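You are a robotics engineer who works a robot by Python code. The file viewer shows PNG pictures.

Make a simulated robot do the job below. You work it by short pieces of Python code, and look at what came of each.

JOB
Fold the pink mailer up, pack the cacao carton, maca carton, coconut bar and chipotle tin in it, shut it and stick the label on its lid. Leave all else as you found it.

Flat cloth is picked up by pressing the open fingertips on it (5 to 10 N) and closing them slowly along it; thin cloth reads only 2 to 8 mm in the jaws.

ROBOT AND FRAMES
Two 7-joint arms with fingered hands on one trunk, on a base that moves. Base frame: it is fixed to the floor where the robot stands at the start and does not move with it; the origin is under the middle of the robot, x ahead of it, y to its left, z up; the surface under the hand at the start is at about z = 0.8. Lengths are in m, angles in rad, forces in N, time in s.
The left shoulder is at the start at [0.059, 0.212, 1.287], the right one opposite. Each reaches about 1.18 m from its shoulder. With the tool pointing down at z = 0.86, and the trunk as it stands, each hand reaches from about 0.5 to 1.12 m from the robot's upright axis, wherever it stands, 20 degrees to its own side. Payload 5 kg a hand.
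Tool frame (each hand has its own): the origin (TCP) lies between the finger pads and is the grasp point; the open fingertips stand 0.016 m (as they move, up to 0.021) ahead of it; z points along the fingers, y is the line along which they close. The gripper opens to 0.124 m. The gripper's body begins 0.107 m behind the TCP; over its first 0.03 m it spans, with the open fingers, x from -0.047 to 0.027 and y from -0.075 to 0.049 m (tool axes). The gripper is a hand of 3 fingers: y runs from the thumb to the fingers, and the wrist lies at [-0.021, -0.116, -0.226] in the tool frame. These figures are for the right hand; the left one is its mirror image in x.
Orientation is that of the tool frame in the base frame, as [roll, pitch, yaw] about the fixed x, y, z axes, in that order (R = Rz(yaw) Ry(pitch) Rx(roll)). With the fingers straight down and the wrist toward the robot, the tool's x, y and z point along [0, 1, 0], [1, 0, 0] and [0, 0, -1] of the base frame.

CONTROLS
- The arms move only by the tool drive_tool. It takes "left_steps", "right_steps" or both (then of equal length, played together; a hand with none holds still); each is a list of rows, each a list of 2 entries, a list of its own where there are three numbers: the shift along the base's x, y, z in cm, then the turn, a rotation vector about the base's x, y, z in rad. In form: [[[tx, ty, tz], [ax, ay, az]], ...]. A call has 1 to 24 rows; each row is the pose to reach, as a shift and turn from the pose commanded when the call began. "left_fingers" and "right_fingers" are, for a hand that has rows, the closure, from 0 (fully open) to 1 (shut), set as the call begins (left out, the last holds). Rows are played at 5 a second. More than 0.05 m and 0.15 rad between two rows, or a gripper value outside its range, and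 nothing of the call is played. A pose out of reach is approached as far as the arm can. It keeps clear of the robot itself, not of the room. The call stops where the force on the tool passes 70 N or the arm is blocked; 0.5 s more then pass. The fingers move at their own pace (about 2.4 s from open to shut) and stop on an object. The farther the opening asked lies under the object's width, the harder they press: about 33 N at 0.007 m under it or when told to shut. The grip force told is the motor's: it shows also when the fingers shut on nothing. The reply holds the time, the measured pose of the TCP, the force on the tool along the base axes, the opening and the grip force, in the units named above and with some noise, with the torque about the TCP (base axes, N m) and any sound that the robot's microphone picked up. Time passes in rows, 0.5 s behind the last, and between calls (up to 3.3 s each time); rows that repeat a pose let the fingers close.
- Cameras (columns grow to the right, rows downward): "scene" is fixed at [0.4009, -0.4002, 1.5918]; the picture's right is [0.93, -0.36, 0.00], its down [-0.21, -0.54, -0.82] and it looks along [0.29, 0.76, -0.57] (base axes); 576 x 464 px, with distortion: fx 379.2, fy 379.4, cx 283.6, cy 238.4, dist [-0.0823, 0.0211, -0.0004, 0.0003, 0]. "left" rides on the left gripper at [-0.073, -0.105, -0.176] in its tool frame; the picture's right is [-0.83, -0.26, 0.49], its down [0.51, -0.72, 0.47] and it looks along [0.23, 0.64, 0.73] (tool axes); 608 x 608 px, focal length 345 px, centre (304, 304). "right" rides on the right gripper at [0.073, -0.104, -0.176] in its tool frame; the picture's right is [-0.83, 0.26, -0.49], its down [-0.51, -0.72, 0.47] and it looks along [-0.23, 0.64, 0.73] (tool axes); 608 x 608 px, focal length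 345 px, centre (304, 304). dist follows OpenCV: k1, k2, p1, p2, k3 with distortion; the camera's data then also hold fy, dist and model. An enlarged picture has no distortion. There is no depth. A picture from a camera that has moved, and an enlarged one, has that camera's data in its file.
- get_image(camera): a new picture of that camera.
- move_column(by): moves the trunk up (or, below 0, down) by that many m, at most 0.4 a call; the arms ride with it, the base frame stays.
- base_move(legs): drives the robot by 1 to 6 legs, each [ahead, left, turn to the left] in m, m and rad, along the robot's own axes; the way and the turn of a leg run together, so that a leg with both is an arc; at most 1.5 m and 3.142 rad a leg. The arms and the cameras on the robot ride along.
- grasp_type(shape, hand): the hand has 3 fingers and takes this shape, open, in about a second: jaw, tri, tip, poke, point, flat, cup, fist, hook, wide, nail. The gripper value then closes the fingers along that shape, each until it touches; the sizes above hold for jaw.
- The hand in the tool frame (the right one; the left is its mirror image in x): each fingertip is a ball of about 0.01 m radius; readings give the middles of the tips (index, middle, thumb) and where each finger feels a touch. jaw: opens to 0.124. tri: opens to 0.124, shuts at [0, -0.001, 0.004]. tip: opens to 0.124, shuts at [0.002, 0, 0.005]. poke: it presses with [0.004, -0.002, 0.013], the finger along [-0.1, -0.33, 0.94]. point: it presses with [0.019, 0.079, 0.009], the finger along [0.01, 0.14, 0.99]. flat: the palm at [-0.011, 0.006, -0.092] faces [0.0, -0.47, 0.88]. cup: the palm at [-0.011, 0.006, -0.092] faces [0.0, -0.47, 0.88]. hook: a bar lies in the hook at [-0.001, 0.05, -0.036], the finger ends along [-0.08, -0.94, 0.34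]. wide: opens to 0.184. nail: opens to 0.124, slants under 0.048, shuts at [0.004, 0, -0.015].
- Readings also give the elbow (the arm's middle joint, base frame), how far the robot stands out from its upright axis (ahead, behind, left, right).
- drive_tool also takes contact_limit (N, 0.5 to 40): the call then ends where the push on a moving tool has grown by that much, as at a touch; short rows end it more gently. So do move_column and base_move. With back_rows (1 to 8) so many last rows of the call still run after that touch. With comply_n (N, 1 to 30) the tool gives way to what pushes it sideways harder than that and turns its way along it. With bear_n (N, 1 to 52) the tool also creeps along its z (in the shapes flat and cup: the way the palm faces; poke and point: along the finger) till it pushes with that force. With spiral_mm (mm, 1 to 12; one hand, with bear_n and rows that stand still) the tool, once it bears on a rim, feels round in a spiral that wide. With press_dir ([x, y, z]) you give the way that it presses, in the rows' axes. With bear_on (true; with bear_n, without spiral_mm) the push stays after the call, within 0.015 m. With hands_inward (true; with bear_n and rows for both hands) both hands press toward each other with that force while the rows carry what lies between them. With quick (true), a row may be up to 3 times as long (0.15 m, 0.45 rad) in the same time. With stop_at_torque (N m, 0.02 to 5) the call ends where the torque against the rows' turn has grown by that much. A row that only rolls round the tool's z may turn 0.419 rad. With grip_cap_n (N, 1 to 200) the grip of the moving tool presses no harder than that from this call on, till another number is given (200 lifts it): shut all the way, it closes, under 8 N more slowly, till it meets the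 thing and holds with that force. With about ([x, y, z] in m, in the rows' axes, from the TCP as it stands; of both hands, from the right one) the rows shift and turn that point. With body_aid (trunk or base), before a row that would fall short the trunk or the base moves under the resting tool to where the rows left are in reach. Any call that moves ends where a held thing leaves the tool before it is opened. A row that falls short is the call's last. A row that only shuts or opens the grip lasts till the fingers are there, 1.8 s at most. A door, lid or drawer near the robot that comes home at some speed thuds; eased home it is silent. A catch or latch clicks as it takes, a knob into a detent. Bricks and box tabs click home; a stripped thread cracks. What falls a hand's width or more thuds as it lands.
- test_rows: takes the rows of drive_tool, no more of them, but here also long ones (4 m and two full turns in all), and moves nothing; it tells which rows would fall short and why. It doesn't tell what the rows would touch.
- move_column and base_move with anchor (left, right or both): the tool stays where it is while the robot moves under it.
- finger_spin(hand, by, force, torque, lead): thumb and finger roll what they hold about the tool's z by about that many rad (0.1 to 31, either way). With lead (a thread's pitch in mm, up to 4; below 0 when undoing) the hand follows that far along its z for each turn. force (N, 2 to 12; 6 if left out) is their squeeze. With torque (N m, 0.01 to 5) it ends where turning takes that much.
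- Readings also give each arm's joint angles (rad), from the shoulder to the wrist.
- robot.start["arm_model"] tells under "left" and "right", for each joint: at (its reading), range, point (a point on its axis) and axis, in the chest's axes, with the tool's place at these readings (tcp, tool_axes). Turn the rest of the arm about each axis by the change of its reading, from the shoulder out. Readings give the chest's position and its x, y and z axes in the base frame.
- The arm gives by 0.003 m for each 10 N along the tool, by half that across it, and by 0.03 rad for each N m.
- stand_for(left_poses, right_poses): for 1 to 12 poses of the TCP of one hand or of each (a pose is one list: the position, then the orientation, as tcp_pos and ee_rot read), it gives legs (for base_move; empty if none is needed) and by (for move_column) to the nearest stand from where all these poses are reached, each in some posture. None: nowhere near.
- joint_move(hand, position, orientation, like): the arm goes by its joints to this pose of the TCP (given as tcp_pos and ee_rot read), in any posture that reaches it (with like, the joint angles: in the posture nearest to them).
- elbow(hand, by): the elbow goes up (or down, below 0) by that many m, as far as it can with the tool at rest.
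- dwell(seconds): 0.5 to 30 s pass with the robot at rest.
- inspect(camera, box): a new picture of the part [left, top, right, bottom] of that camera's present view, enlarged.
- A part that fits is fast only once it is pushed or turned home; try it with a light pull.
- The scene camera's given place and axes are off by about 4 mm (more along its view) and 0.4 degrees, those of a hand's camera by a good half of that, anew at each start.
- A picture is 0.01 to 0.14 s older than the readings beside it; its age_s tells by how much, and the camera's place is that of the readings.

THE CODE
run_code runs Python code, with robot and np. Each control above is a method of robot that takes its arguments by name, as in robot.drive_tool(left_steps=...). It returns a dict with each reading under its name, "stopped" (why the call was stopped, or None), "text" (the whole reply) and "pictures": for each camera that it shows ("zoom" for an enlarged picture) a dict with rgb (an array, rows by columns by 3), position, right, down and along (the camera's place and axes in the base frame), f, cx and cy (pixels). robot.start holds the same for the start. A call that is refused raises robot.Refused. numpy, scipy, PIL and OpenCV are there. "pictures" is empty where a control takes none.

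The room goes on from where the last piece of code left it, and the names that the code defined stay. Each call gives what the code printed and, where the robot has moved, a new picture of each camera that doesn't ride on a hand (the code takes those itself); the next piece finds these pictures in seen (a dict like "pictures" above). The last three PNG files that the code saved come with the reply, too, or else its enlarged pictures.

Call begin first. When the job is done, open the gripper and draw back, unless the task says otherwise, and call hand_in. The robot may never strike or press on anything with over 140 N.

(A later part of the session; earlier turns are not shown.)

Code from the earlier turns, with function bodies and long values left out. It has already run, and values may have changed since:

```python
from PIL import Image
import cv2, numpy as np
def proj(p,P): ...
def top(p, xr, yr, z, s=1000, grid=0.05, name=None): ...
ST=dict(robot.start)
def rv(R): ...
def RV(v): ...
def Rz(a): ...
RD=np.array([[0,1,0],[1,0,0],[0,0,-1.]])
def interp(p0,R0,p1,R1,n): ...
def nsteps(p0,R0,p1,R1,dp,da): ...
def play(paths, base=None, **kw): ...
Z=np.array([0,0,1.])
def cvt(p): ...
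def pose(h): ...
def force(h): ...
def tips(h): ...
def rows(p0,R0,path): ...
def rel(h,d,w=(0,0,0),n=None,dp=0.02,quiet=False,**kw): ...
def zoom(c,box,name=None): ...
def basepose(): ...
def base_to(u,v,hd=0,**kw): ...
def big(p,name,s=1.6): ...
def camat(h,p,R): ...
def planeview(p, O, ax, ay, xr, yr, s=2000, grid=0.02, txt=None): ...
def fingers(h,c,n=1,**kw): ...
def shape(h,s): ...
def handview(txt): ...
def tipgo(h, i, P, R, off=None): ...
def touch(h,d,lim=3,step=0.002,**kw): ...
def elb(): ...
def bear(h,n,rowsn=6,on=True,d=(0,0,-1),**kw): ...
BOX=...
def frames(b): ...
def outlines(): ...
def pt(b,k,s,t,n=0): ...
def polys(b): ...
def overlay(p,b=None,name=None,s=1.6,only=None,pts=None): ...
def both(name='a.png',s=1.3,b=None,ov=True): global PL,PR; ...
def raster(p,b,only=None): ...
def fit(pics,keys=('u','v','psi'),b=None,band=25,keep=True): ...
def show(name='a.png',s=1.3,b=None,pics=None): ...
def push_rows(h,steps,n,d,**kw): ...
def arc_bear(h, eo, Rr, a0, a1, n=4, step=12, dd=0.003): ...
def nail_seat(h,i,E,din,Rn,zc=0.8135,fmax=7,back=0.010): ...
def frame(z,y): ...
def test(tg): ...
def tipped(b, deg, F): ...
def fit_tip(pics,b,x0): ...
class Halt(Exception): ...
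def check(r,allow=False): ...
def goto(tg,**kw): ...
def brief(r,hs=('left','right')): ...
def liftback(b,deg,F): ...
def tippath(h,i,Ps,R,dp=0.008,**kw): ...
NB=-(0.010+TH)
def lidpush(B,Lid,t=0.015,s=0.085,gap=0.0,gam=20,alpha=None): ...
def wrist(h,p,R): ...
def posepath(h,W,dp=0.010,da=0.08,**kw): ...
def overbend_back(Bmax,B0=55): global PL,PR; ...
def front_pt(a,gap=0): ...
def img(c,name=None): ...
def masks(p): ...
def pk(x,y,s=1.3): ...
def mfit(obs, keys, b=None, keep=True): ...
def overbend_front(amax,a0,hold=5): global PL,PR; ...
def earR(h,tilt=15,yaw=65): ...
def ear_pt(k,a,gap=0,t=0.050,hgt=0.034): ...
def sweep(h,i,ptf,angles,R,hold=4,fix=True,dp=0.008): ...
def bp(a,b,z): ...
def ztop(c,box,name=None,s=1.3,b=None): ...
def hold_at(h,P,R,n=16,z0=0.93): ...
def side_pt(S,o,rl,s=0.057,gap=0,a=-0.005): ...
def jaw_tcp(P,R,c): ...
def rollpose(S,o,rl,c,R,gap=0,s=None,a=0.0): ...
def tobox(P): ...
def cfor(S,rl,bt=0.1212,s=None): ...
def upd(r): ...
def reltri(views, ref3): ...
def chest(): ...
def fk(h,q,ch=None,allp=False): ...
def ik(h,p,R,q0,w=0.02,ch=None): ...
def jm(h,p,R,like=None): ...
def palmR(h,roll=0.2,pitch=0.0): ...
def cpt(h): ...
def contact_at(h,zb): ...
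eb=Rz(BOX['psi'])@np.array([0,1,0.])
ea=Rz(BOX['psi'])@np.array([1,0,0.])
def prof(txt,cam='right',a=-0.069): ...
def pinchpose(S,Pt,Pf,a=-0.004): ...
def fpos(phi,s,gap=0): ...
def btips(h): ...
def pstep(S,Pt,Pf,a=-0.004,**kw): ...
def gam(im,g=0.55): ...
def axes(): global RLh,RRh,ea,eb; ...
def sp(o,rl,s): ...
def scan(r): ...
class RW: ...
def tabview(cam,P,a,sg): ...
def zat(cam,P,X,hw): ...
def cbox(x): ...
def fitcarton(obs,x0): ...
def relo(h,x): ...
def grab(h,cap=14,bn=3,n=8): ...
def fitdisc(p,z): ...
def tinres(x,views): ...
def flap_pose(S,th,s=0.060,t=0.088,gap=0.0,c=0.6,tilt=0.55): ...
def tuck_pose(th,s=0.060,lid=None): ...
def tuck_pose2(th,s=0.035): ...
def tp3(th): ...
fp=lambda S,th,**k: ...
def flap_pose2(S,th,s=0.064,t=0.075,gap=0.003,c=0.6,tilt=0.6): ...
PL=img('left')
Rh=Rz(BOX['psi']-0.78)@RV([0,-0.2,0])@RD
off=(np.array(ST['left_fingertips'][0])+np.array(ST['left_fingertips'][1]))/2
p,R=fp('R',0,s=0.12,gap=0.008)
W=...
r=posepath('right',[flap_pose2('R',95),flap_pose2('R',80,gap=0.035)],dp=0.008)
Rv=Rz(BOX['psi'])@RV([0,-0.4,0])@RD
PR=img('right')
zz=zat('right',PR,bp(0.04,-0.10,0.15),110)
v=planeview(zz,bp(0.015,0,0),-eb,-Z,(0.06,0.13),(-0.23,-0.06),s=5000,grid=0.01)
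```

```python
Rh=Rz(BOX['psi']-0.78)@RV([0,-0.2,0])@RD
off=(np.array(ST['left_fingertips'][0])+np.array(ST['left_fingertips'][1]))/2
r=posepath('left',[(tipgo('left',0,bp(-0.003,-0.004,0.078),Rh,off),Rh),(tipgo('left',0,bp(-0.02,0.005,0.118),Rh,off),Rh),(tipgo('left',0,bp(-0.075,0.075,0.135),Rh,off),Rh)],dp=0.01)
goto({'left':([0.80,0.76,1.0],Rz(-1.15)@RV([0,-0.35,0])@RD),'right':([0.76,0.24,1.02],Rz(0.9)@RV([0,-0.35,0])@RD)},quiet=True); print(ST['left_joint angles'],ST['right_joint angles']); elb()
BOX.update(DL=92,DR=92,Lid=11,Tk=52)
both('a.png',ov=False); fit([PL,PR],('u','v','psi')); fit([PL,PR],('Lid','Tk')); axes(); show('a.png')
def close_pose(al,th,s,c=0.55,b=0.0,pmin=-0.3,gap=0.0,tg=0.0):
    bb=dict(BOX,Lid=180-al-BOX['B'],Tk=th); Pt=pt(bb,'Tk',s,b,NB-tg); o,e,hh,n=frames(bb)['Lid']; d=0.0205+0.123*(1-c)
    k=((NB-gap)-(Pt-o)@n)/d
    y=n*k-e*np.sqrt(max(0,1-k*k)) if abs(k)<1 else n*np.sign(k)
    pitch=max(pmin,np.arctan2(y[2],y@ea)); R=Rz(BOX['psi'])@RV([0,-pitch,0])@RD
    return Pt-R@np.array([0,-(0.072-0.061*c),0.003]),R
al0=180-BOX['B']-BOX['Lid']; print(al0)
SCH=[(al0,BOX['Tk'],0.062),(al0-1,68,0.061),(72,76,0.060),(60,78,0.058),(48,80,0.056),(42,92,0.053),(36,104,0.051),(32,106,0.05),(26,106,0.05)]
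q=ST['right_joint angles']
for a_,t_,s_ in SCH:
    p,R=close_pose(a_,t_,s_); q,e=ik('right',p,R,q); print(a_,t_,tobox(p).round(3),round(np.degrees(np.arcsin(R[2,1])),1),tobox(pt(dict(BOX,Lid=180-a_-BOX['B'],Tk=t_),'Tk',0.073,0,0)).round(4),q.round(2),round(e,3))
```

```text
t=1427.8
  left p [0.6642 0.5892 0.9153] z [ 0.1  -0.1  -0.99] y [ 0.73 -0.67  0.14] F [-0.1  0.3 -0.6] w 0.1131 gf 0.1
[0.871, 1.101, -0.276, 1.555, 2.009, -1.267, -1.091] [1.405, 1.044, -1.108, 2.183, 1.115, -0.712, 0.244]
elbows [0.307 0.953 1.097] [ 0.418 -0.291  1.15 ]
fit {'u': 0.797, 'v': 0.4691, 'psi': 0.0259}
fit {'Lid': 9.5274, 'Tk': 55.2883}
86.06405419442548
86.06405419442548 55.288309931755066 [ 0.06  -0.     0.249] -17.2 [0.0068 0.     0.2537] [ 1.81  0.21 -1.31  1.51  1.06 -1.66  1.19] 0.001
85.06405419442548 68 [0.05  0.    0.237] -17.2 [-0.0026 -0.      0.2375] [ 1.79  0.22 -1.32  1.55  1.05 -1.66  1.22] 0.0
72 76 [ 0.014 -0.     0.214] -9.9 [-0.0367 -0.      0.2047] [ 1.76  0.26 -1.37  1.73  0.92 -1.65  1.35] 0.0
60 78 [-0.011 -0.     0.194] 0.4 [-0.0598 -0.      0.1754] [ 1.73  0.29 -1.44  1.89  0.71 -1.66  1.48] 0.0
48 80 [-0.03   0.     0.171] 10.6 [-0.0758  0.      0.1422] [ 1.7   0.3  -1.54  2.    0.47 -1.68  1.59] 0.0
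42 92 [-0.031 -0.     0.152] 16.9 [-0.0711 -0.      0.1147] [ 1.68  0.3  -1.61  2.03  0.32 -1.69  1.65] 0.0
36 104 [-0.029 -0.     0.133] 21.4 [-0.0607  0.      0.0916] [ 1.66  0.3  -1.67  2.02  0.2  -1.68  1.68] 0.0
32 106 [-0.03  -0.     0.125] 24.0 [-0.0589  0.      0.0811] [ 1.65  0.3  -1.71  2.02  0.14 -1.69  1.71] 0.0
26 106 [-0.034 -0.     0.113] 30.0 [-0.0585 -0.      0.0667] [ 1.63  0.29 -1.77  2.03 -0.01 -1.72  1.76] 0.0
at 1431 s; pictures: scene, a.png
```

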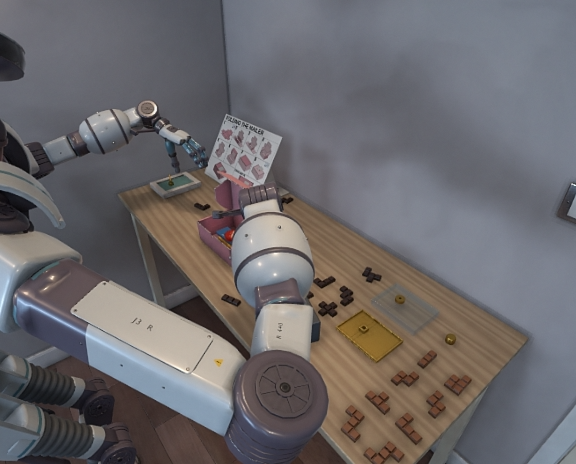

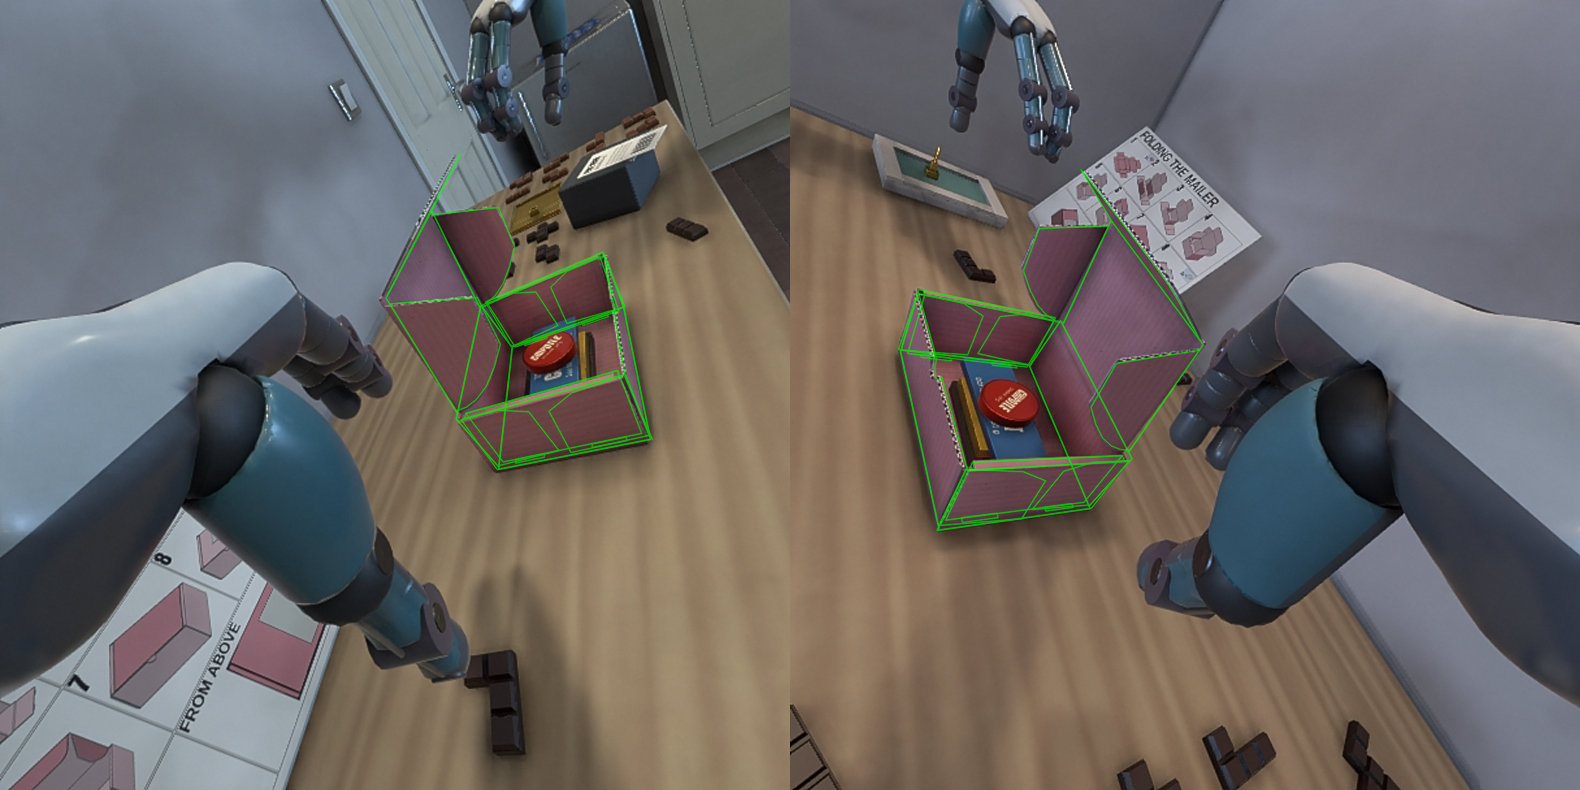

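```python
goto({'right':([0.79,0.33,1.13],Rz(0.3)@RD)},right_fingers=0.55,quiet=True)
p,R=close_pose(*SCH[0]); goto({'right':(p+[0,0,0.05],R)},quiet=True); print(ST['right_joint angles'])
r=goto({'right':close_pose(*SCH[0],tg=0.004)},dp=0.006,contact_limit=3); print(btips('right'))
r=posepath('right',[close_pose(*s) for s in SCH[1:4]],dp=0.004,da=0.05,contact_limit=8); print(btips('right'))
def setl(al,th): BOX.update(Lid=180-al-BOX['B'],Tk=th)
setl(60,78); both('a.png')
```

```text
[1.85, 0.188, -1.243, 1.504, 1.084, -1.744, 1.169]
t=1436.4
  right p [0.8589 0.4724 1.0549] z [-0.29 -0.01 -0.96] y [ 0.96  0.03 -0.29] F [ 0.2 -1.3  0. ] w 0.0543 gf 0.0
[[0.0964, 0.0098, 0.2373], [0.0965, -0.0128, 0.2367], [0.0248, 0.0015, 0.2601]]
t=1442.3
  right p [0.7868 0.468  0.9965] z [ 0.    0.01 -1.  ] y [1.   0.02 0.  ] F [ 0.1 -0.9  1.4] w 0.0559 gf 0.1
  + right_touch: [None, None, [0.0034, -0.0403, 0.0153]]
[[0.0274, 0.007, 0.1898], [0.0275, -0.0156, 0.1891], [-0.0496, -0.0008, 0.1917]]
at 1442 s; pictures: scene, a.png
```

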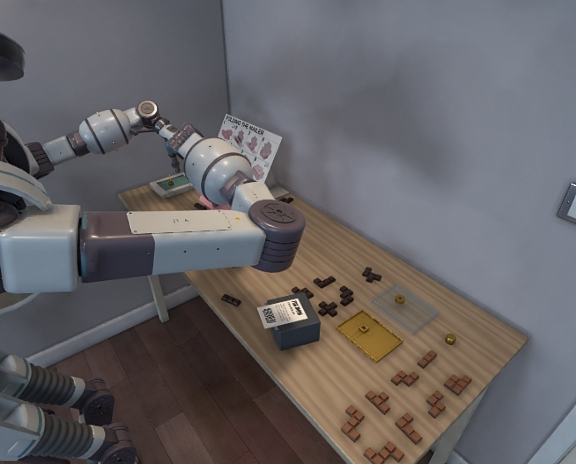

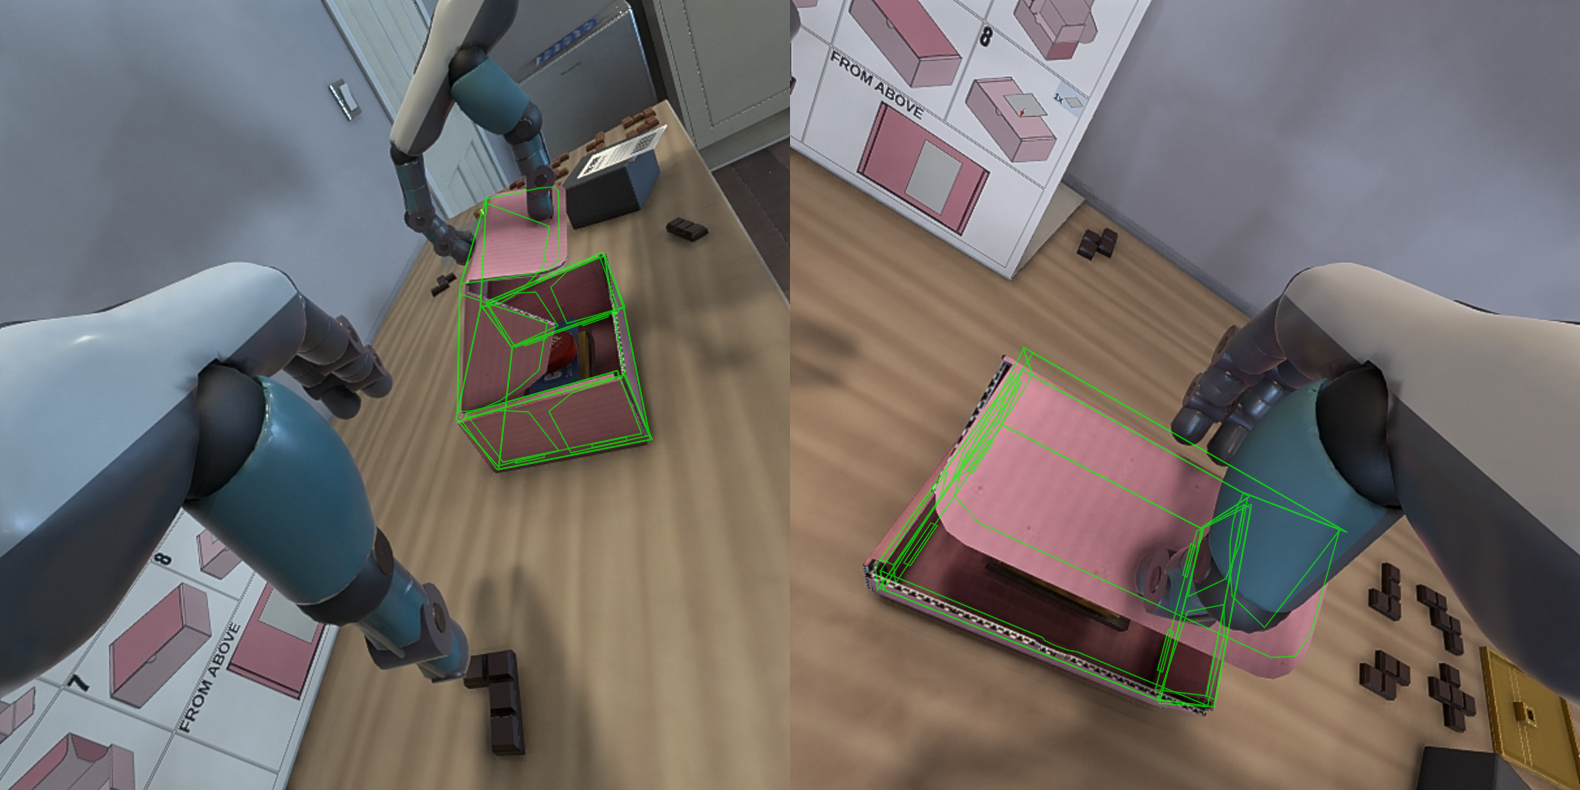

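```python
r=posepath('right',[close_pose(54,79,0.059),close_pose(49,81,0.059)],dp=0.004,da=0.05,contact_limit=8); print(btips('right'))
setl(47,76); both('z.png',ov=False); fit([PL],('Lid','Tk')); show('z.png')
Rbr=RV(eb*0.2)@Rz(BOX['psi']-np.radians(80))@RV([0,-0.15,0])@RD; print(Rbr.round(2))
fingers('left',0.6,n=4)
Pi=bp(0.0715+0.004+0.0015+0.010+0.012,-0.02,0.038)
W=[(tipgo('left',0,Pi+eb*0.17+Z*0.10+ea*0.005,Rbr),Rbr),(tipgo('left',0,Pi+eb*0.15+Z*0.01+ea*0.005,Rbr),Rbr),(tipgo('left',0,Pi+ea*0.004,Rbr),Rbr)]
test({'left':W}); q=ST['left_joint angles']
for p,R in W:
    q,e=ik('left',p,R,q); print(p.round(3),q.round(2),round(e,3),fk('left',q,allp=True)[2][[3,5]].round(3).tolist(),[tobox(p+R@np.array(t)).round(3).tolist() for t in ST['left_fingertips']])
```

```text
t=1444.6
  right p [0.7629 0.4689 0.9771] z [ 0.26  0.01 -0.97] y [0.97 0.03 0.26] F [-1.1  0.9  1.9] w 0.0554 gf 0.0
  + right_touch: [None, None, [0.0008, -0.04, 0.0154]]
[[0.0034, 0.0089, 0.1801], [0.0039, -0.0137, 0.1796], [-0.0693, 0.0, 0.1604]]
fit {'Lid': 48.6356, 'Tk': 73.5952}
[[ 0.96  0.22 -0.17]
 [ 0.2  -0.97 -0.15]
 [-0.2   0.11 -0.97]]
every row is in reach
left fingertips at the last pose, as now bent (base frame): [[0.729, 0.695, 0.839], [0.751, 0.707, 0.834], [0.702, 0.76, 0.83]]
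[0.899 0.657 0.94 ] [ 1.34  0.72 -0.63  1.14  1.71 -1.62 -1.07] 0.001 [[0.493, 0.833, 1.081], [0.931, 0.808, 1.142]] [[0.104, 0.15, 0.138], [0.128, 0.154, 0.133], [0.099, 0.22, 0.13]]
[0.9   0.637 0.85 ] [ 1.26  0.67 -0.66  1.07  1.68 -1.53 -1.16] 0.0 [[0.49, 0.813, 1.047], [0.932, 0.787, 1.052]] [[0.104, 0.13, 0.048], [0.128, 0.134, 0.043], [0.099, 0.2, 0.04]]
[0.903 0.487 0.84 ] [ 1.25  0.55 -0.72  1.2   1.59 -1.41 -0.97] 0.0 [[0.51, 0.76, 1.019], [0.935, 0.638, 1.042]] [[0.103, -0.02, 0.038], [0.127, -0.016, 0.033], [0.098, 0.05, 0.03]]
at 1447 s; pictures: scene, z.png
```

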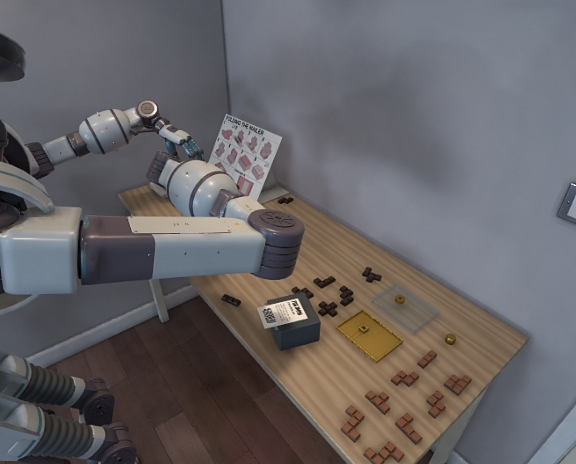

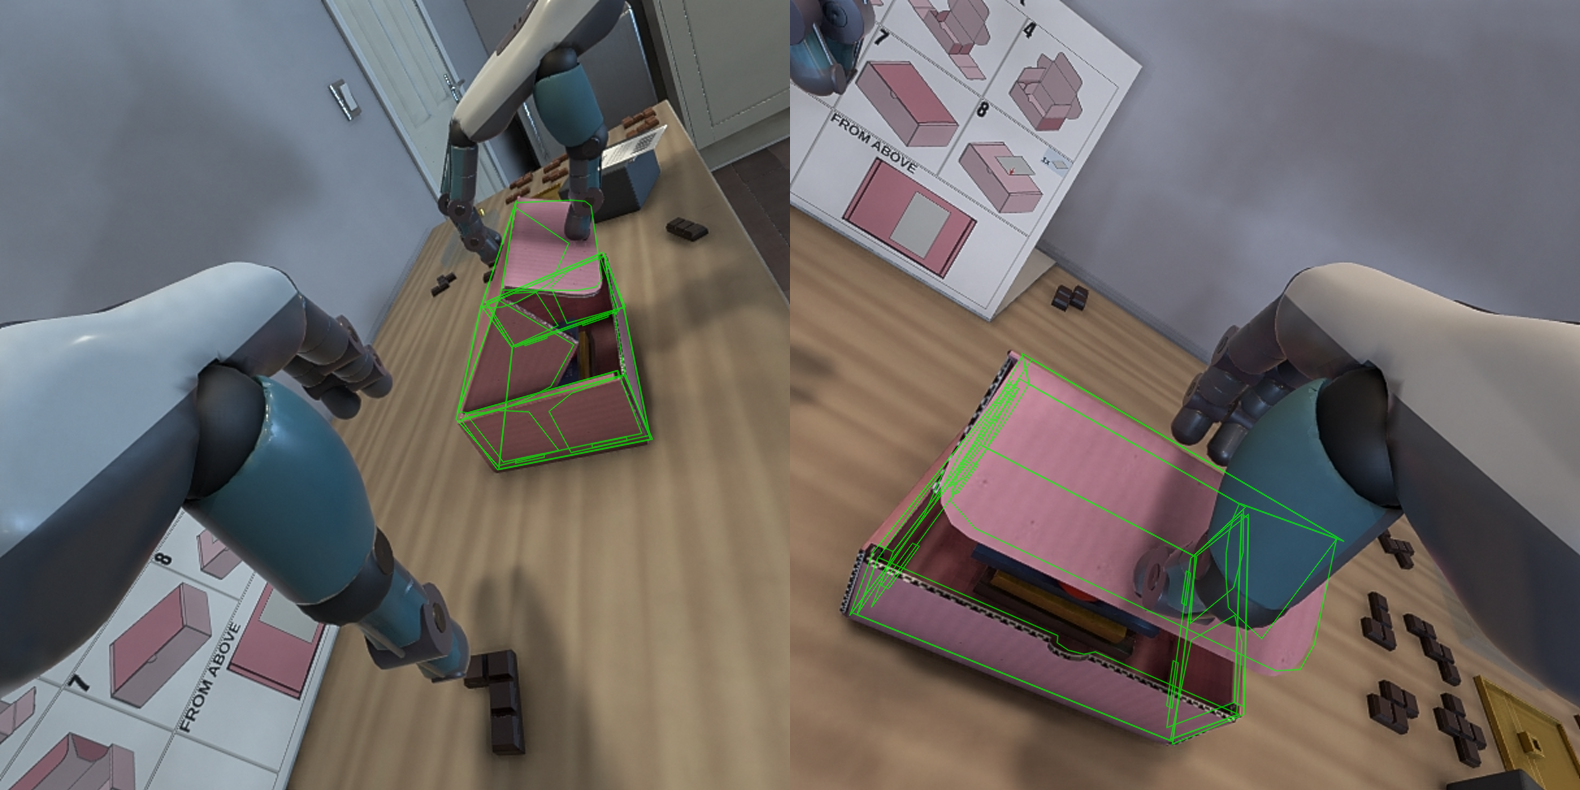

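```python
r=posepath('left',W[:2],dp=0.02); r=posepath('left',W[2:],dp=0.008,contact_limit=3); print(btips('left'))
for k in range(5):
    r=rel('left',-ea*0.0025,n=2,quiet=True); print(btips('left'),force('left').round(1),r.get('left_touch'))
    if r.get('left_touch'): break
elb(); both('a.png')
```

```text
t=1449.8
  left p [0.8994 0.638  0.8489] z [-0.17 -0.15 -0.97] y [ 0.22 -0.97  0.11] F [0.8 0.4 0. ] w 0.0495 gf 0.1
t=1456.2
  left p [0.9031 0.4865 0.8388] z [-0.16 -0.14 -0.98] y [ 0.22 -0.97  0.1 ] F [-0.9 -0.6 -0.6] w 0.0495 gf 0.1
[[0.1036, -0.0205, 0.0366], [0.1276, -0.0167, 0.0315], [0.0986, 0.0494, 0.0294]]
[[0.1011, -0.0207, 0.0373], [0.1251, -0.0169, 0.0322], [0.0961, 0.0492, 0.0301]] [ 0.4 -0.7  0.4] None
[[0.0976, -0.0194, 0.0373], [0.1216, -0.0156, 0.0323], [0.0925, 0.0504, 0.0301]] [-0.3 -0.  -1.1] None
[[0.097, -0.0206, 0.0369], [0.121, -0.0168, 0.0318], [0.092, 0.0493, 0.0297]] [ 0.1  0.1 -0.1] None
[[0.0937, -0.0198, 0.0367], [0.1177, -0.0161, 0.0316], [0.0887, 0.0501, 0.0295]] [-0.  -1.1  0.9] None
[[0.0905, -0.0195, 0.0374], [0.1145, -0.0157, 0.0323], [0.0855, 0.0504, 0.0302]] [-0.  -0.4  0.1] None
elbows [0.503 0.77  1.021] [0.631 0.001 1.151]
at 1461 s; pictures: scene, a.png
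```

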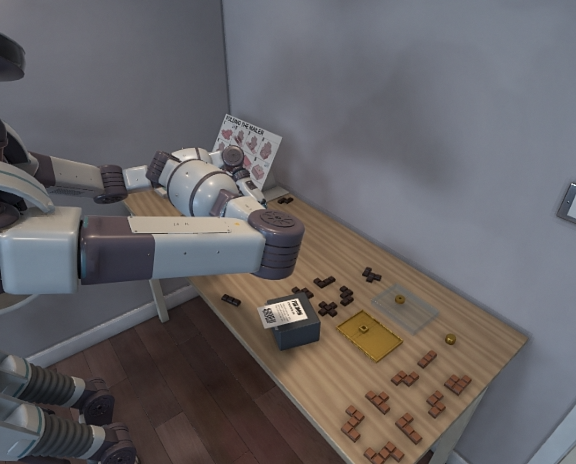

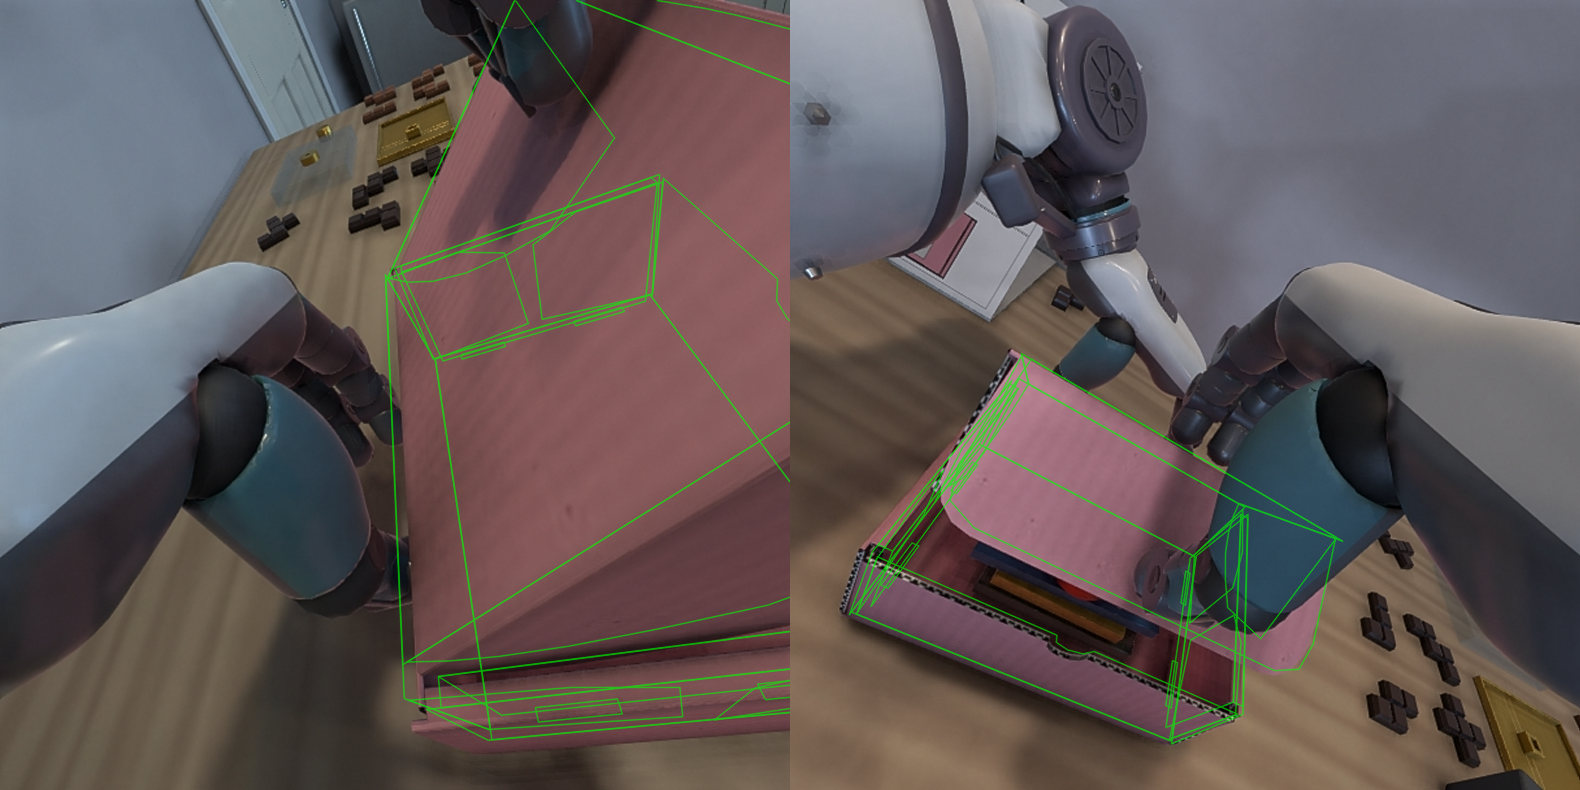

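```python
p,R=pose('left'); th_=tips('left')[2]; R2=Rz(-0.07)@R
goto({'left':(tipgo('left',2,th_-ea*0.001,R2),R2)},quiet=True); print(btips('left'))
BOX['B']=87.5; BOX['u']-=0.001
r=posepath('right',[close_pose(45,84,0.058),close_pose(42,94,0.056),close_pose(38,104,0.054)],dp=0.003,da=0.05,contact_limit=10); print(btips('right'),force('left').round(1),r.get('left_touch'))
setl(38,104); both('a.png')
```

```text
[[0.0851, -0.0203, 0.0375], [0.1093, -0.0183, 0.0325], [0.0852, 0.0497, 0.0302]]
t=1464.7
  right p [0.7616 0.4685 0.9369] z [ 0.4   0.01 -0.92] y [0.92 0.02 0.4 ] F [-2.4  0.2  2.1] w 0.0561 gf 0.0
  + right_touch: [None, None, [-0.0004, -0.0332, 0.0101]]
[[0.0019, 0.0082, 0.1455], [0.0022, -0.0144, 0.145], [-0.0699, 0.0005, 0.1165]] [1.3 0.  0.5] [None, None, [-0.0088, -0.038, 0.0053]]
at 1465 s; pictures: scene, a.png
```

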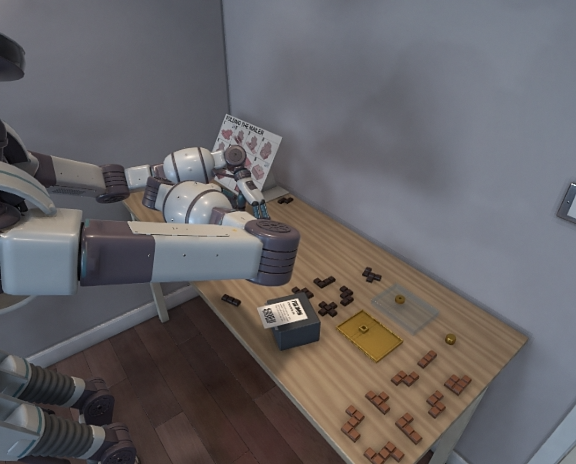

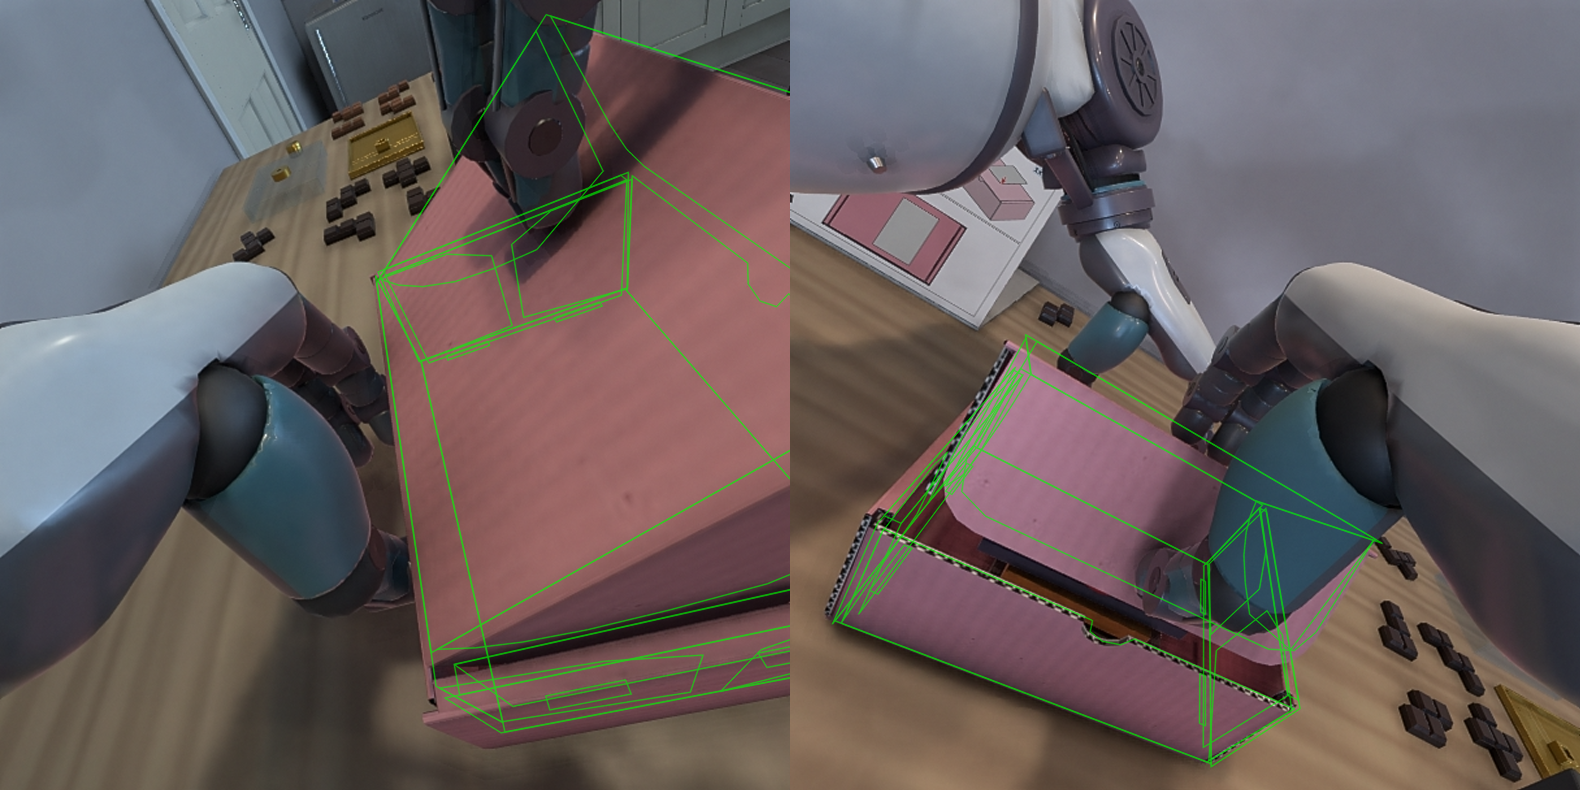

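```python
z=zoom('right',[40,240,240,440]); z2=zoom('right',[250,400,420,570])
Image.fromarray(np.hstack([overlay(z,s=1.3,only=['F','Tk','Lid']),overlay(z2,s=1.3,only=['F','Tk','Lid'])])).save('z.png')
obs=[('Lid',0.139,0.097,0,pk(1010,342)),('Tk',0.073,0.074,0,pk(977,533)),('Tk',0.073,-0.074,0,pk(1268,664)),('F',0.077,0.105,0,pk(868,520)),('F',0.077,-0.105,0,pk(1295,709)),('F',0.0,-0.105,0,pk(1211,765)),('F',0.066,0,0,pk(1105,643))]
q=mfit(obs,('u','v','Lid','Tk'),keep=False); print(180-q['B']-q['Lid'],pt(q,'Tk',0.073,0,0)-pt(q,'F',0.077,0,0))
```

```text
mfit {'u': 0.7948, 'v': 0.4708, 'Lid': 56.2683, 'Tk': 98.8415} res [ 3.6  0.4 -4.  -2.1 -1.9  0.8  7.2  7.  -2.3  0.9 -5.  -1.2 -4.9 -0.6]
36.23174749347264 [0.0028 0.0001 0.0183]
at 1465 s; pictures: z.png
```

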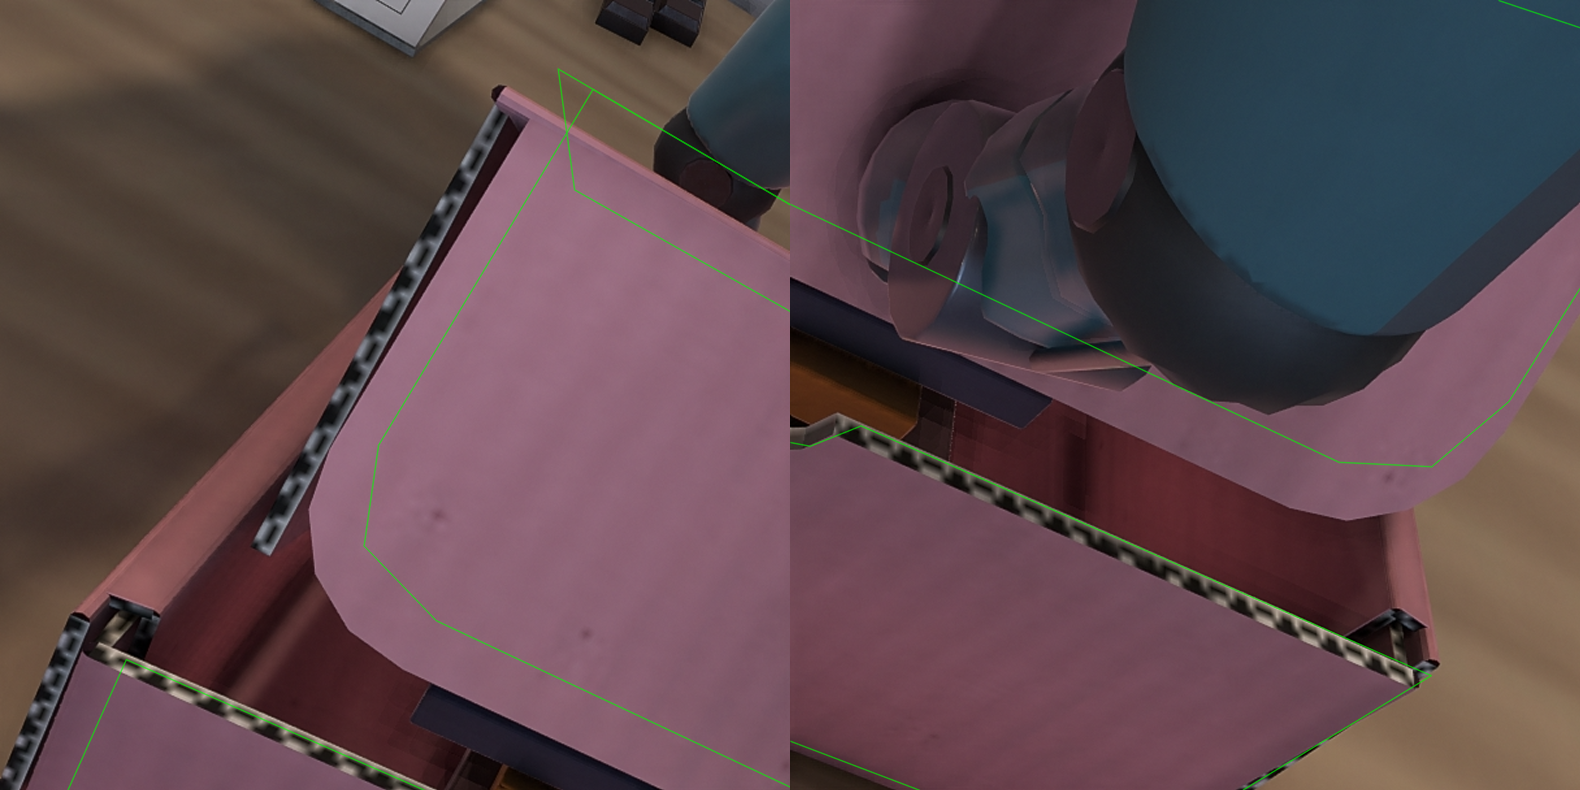

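```python
r=posepath('right',[close_pose(36,110,0.053),close_pose(33,111,0.052)],dp=0.002,da=0.05,contact_limit=6); print(btips('right'),force('left').round(1))
setl(31,106); PR=img('right'); im1=overlay(PR,s=1.3,only=['F','Tk','Lid'])
if not r['stopped']:
    r=posepath('right',[close_pose(30,111,0.050),close_pose(26.5,111,0.048)],dp=0.002,da=0.05,contact_limit=4); print(btips('right'),force('left').round(1))
setl(25,106); PR=img('right'); Image.fromarray(np.hstack([im1,overlay(PR,s=1.3,only=['none'])])).save('a.png')
```

```text
t=1466.6
  right p [0.7666 0.4687 0.9268] z [ 0.42  0.01 -0.91] y [0.91 0.02 0.42] F [-2.8 -0.5  0.3] w 0.0557 gf 0.0
  + right_touch: [None, None, [0.0, -0.0307, 0.0076]]
[[0.0067, 0.0083, 0.1363], [0.007, -0.0143, 0.1359], [-0.0624, 0.0007, 0.1064]] [ 2.   0.  -0.4]
t=1468.5
  right p [0.7628 0.4687 0.9151] z [ 0.45  0.01 -0.9 ] y [0.9  0.02 0.45] F [-3.  -0.5  1.7] w 0.0561 gf 0.0
  + right_touch: [None, None, [0.0002, -0.0311, 0.008]]
[[0.0025, 0.0083, 0.1255], [0.0029, -0.0143, 0.125], [-0.0669, 0.0008, 0.0928]] [ 1.3 -0.1 -0.4]
at 1468 s; pictures: scene, a.png
```

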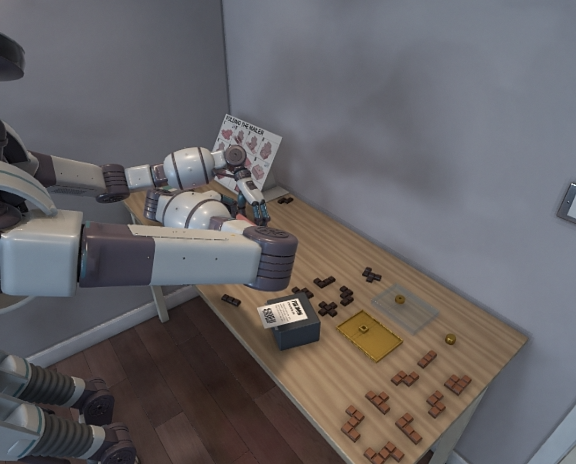

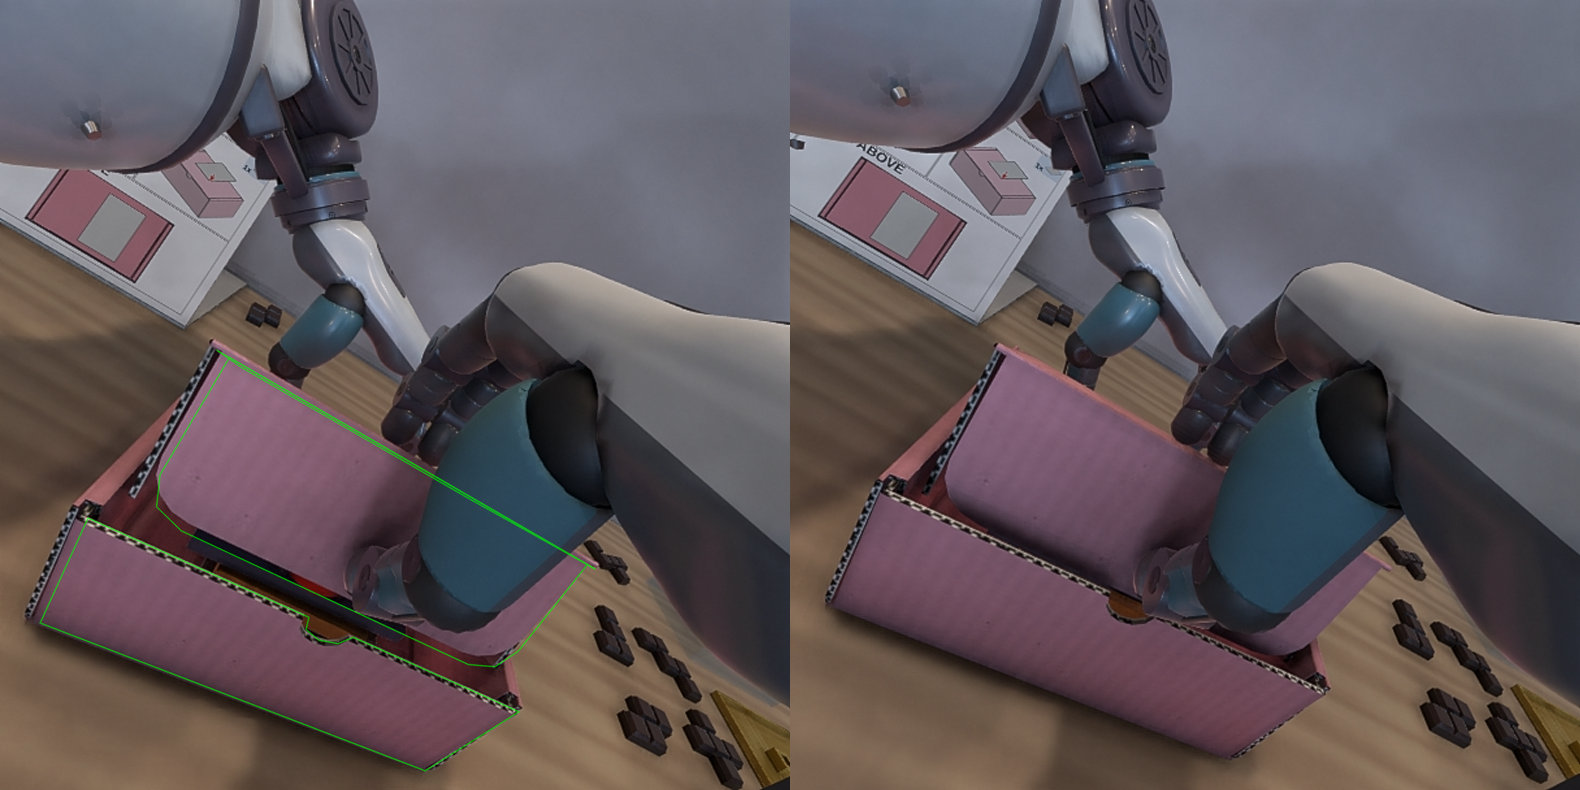

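```python
import inspect
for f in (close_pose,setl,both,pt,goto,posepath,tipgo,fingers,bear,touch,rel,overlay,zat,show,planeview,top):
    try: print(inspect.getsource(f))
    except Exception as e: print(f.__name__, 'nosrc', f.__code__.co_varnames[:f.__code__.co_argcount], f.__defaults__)
print(BOX)
print(pose('right')[0], btips('right'), force('right'))
both('c0',False)
```

```text
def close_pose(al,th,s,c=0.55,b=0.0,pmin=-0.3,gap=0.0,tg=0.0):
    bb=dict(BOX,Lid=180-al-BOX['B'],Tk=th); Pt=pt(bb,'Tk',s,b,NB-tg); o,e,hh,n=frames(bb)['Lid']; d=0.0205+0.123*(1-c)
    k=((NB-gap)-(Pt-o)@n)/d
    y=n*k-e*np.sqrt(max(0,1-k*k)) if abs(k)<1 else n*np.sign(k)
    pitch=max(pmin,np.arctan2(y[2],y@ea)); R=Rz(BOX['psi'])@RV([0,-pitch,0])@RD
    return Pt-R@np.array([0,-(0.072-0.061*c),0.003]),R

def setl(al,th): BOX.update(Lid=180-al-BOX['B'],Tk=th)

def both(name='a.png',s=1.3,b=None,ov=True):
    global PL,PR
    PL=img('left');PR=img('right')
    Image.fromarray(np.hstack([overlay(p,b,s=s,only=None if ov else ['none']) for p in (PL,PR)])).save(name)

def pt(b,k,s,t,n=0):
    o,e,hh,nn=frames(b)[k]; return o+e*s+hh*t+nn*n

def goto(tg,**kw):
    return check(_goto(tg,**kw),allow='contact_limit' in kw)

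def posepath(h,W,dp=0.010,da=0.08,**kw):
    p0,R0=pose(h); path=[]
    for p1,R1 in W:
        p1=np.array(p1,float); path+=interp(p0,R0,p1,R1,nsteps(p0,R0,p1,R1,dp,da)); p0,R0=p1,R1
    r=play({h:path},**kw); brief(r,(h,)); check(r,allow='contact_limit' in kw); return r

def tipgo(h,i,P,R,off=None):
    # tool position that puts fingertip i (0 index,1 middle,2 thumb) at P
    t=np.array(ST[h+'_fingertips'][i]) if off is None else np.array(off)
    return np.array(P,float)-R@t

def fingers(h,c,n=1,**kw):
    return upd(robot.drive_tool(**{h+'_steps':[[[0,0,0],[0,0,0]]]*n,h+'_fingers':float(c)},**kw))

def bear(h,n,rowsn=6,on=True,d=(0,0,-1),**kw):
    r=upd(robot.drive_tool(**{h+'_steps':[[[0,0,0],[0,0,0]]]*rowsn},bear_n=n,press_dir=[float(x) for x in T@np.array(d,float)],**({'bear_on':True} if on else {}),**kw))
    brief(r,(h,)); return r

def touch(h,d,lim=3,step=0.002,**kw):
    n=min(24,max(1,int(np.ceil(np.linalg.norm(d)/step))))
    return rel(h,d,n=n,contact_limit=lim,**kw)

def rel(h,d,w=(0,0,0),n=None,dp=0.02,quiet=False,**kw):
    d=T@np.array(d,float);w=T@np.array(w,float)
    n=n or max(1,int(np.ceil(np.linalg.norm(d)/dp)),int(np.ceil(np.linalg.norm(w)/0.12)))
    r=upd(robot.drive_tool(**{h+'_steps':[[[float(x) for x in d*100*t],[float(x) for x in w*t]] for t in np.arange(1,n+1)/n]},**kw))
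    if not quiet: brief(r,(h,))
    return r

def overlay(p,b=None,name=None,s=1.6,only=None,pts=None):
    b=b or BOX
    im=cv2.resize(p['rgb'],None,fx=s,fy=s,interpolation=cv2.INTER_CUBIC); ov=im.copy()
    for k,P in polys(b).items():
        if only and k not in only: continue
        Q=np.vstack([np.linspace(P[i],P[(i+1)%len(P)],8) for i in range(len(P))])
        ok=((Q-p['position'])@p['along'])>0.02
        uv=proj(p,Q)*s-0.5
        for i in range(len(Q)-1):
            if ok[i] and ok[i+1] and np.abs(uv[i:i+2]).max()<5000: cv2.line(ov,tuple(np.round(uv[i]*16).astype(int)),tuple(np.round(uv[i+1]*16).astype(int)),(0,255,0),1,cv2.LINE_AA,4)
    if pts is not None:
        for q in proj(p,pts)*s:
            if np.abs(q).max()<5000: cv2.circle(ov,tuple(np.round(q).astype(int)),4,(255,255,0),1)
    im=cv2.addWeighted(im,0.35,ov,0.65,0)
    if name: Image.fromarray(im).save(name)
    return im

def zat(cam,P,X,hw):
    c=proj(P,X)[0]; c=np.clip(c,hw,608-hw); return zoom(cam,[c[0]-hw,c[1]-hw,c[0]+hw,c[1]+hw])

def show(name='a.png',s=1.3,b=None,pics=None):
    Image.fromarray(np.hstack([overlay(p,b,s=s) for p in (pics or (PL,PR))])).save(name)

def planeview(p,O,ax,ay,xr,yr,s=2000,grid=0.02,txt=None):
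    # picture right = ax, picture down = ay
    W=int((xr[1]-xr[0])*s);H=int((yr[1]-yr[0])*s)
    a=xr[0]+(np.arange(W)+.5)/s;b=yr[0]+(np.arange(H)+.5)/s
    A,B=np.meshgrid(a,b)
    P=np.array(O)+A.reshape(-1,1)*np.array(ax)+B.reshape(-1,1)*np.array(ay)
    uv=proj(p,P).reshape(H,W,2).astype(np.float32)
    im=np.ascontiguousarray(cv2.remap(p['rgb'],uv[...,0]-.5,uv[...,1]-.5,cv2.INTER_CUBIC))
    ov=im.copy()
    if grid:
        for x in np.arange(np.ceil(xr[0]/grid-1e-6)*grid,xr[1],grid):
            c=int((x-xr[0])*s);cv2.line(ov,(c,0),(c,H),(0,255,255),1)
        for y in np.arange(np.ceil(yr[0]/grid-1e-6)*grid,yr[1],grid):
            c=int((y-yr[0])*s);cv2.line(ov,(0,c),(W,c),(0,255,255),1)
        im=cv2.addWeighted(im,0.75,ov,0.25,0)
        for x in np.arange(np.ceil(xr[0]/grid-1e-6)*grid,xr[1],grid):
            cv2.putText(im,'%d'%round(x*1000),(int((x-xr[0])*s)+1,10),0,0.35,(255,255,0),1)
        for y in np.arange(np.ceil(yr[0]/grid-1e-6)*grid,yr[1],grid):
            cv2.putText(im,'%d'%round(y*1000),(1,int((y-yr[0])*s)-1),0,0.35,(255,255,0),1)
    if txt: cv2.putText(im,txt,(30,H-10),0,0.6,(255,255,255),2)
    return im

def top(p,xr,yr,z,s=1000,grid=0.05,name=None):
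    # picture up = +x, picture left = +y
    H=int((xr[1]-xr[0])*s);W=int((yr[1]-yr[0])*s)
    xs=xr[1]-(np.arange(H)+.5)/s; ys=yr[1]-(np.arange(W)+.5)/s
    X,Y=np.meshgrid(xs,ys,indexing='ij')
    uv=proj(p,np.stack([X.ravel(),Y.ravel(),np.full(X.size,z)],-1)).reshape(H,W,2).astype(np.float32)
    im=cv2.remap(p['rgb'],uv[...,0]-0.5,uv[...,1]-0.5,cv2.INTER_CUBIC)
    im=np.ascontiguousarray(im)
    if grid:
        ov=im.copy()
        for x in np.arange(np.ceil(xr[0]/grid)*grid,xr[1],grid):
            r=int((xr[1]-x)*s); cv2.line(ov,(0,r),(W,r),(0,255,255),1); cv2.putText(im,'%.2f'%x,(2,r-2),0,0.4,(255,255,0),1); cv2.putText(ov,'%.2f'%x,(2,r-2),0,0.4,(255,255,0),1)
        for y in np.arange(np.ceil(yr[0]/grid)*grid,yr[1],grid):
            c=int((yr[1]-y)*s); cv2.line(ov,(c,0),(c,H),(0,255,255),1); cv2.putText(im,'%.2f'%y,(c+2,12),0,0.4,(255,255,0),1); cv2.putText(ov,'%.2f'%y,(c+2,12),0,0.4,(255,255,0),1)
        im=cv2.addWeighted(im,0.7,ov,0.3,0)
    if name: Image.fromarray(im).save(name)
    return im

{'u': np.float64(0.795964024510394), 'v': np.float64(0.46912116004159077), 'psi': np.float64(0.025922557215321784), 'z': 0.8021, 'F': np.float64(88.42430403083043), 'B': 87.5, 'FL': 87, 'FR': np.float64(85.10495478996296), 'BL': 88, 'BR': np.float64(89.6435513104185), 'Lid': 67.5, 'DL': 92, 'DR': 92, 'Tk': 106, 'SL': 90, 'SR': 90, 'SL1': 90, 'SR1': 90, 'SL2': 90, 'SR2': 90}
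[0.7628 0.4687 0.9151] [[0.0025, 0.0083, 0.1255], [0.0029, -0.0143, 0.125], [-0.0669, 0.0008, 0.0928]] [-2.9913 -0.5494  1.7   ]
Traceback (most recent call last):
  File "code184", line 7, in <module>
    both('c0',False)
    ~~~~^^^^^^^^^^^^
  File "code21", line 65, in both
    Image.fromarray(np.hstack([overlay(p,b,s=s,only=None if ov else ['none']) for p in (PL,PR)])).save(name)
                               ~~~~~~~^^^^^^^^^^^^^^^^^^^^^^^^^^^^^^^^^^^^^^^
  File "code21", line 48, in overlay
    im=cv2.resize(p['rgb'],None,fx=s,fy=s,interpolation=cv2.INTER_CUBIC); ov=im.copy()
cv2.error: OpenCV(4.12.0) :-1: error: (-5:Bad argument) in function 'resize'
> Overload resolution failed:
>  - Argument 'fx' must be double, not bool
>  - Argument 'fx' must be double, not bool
at 1468 s; pictures: none, as the robot has not moved
```

```python
setl(26,108)
both('a.png',1.3,ov=False)
show('b.png')
S=img('scene')
c=proj(S,bp(0,0,0.07))[0]
z=zoom('scene',[c[0]-55,c[1]-45,c[0]+55,c[1]+45])
Image.fromarray(z['rgb']).save('c.png')
print(NB)
```

```text
-0.011600000000000001
at 1468 s; pictures: a.png, b.png, c.png
```

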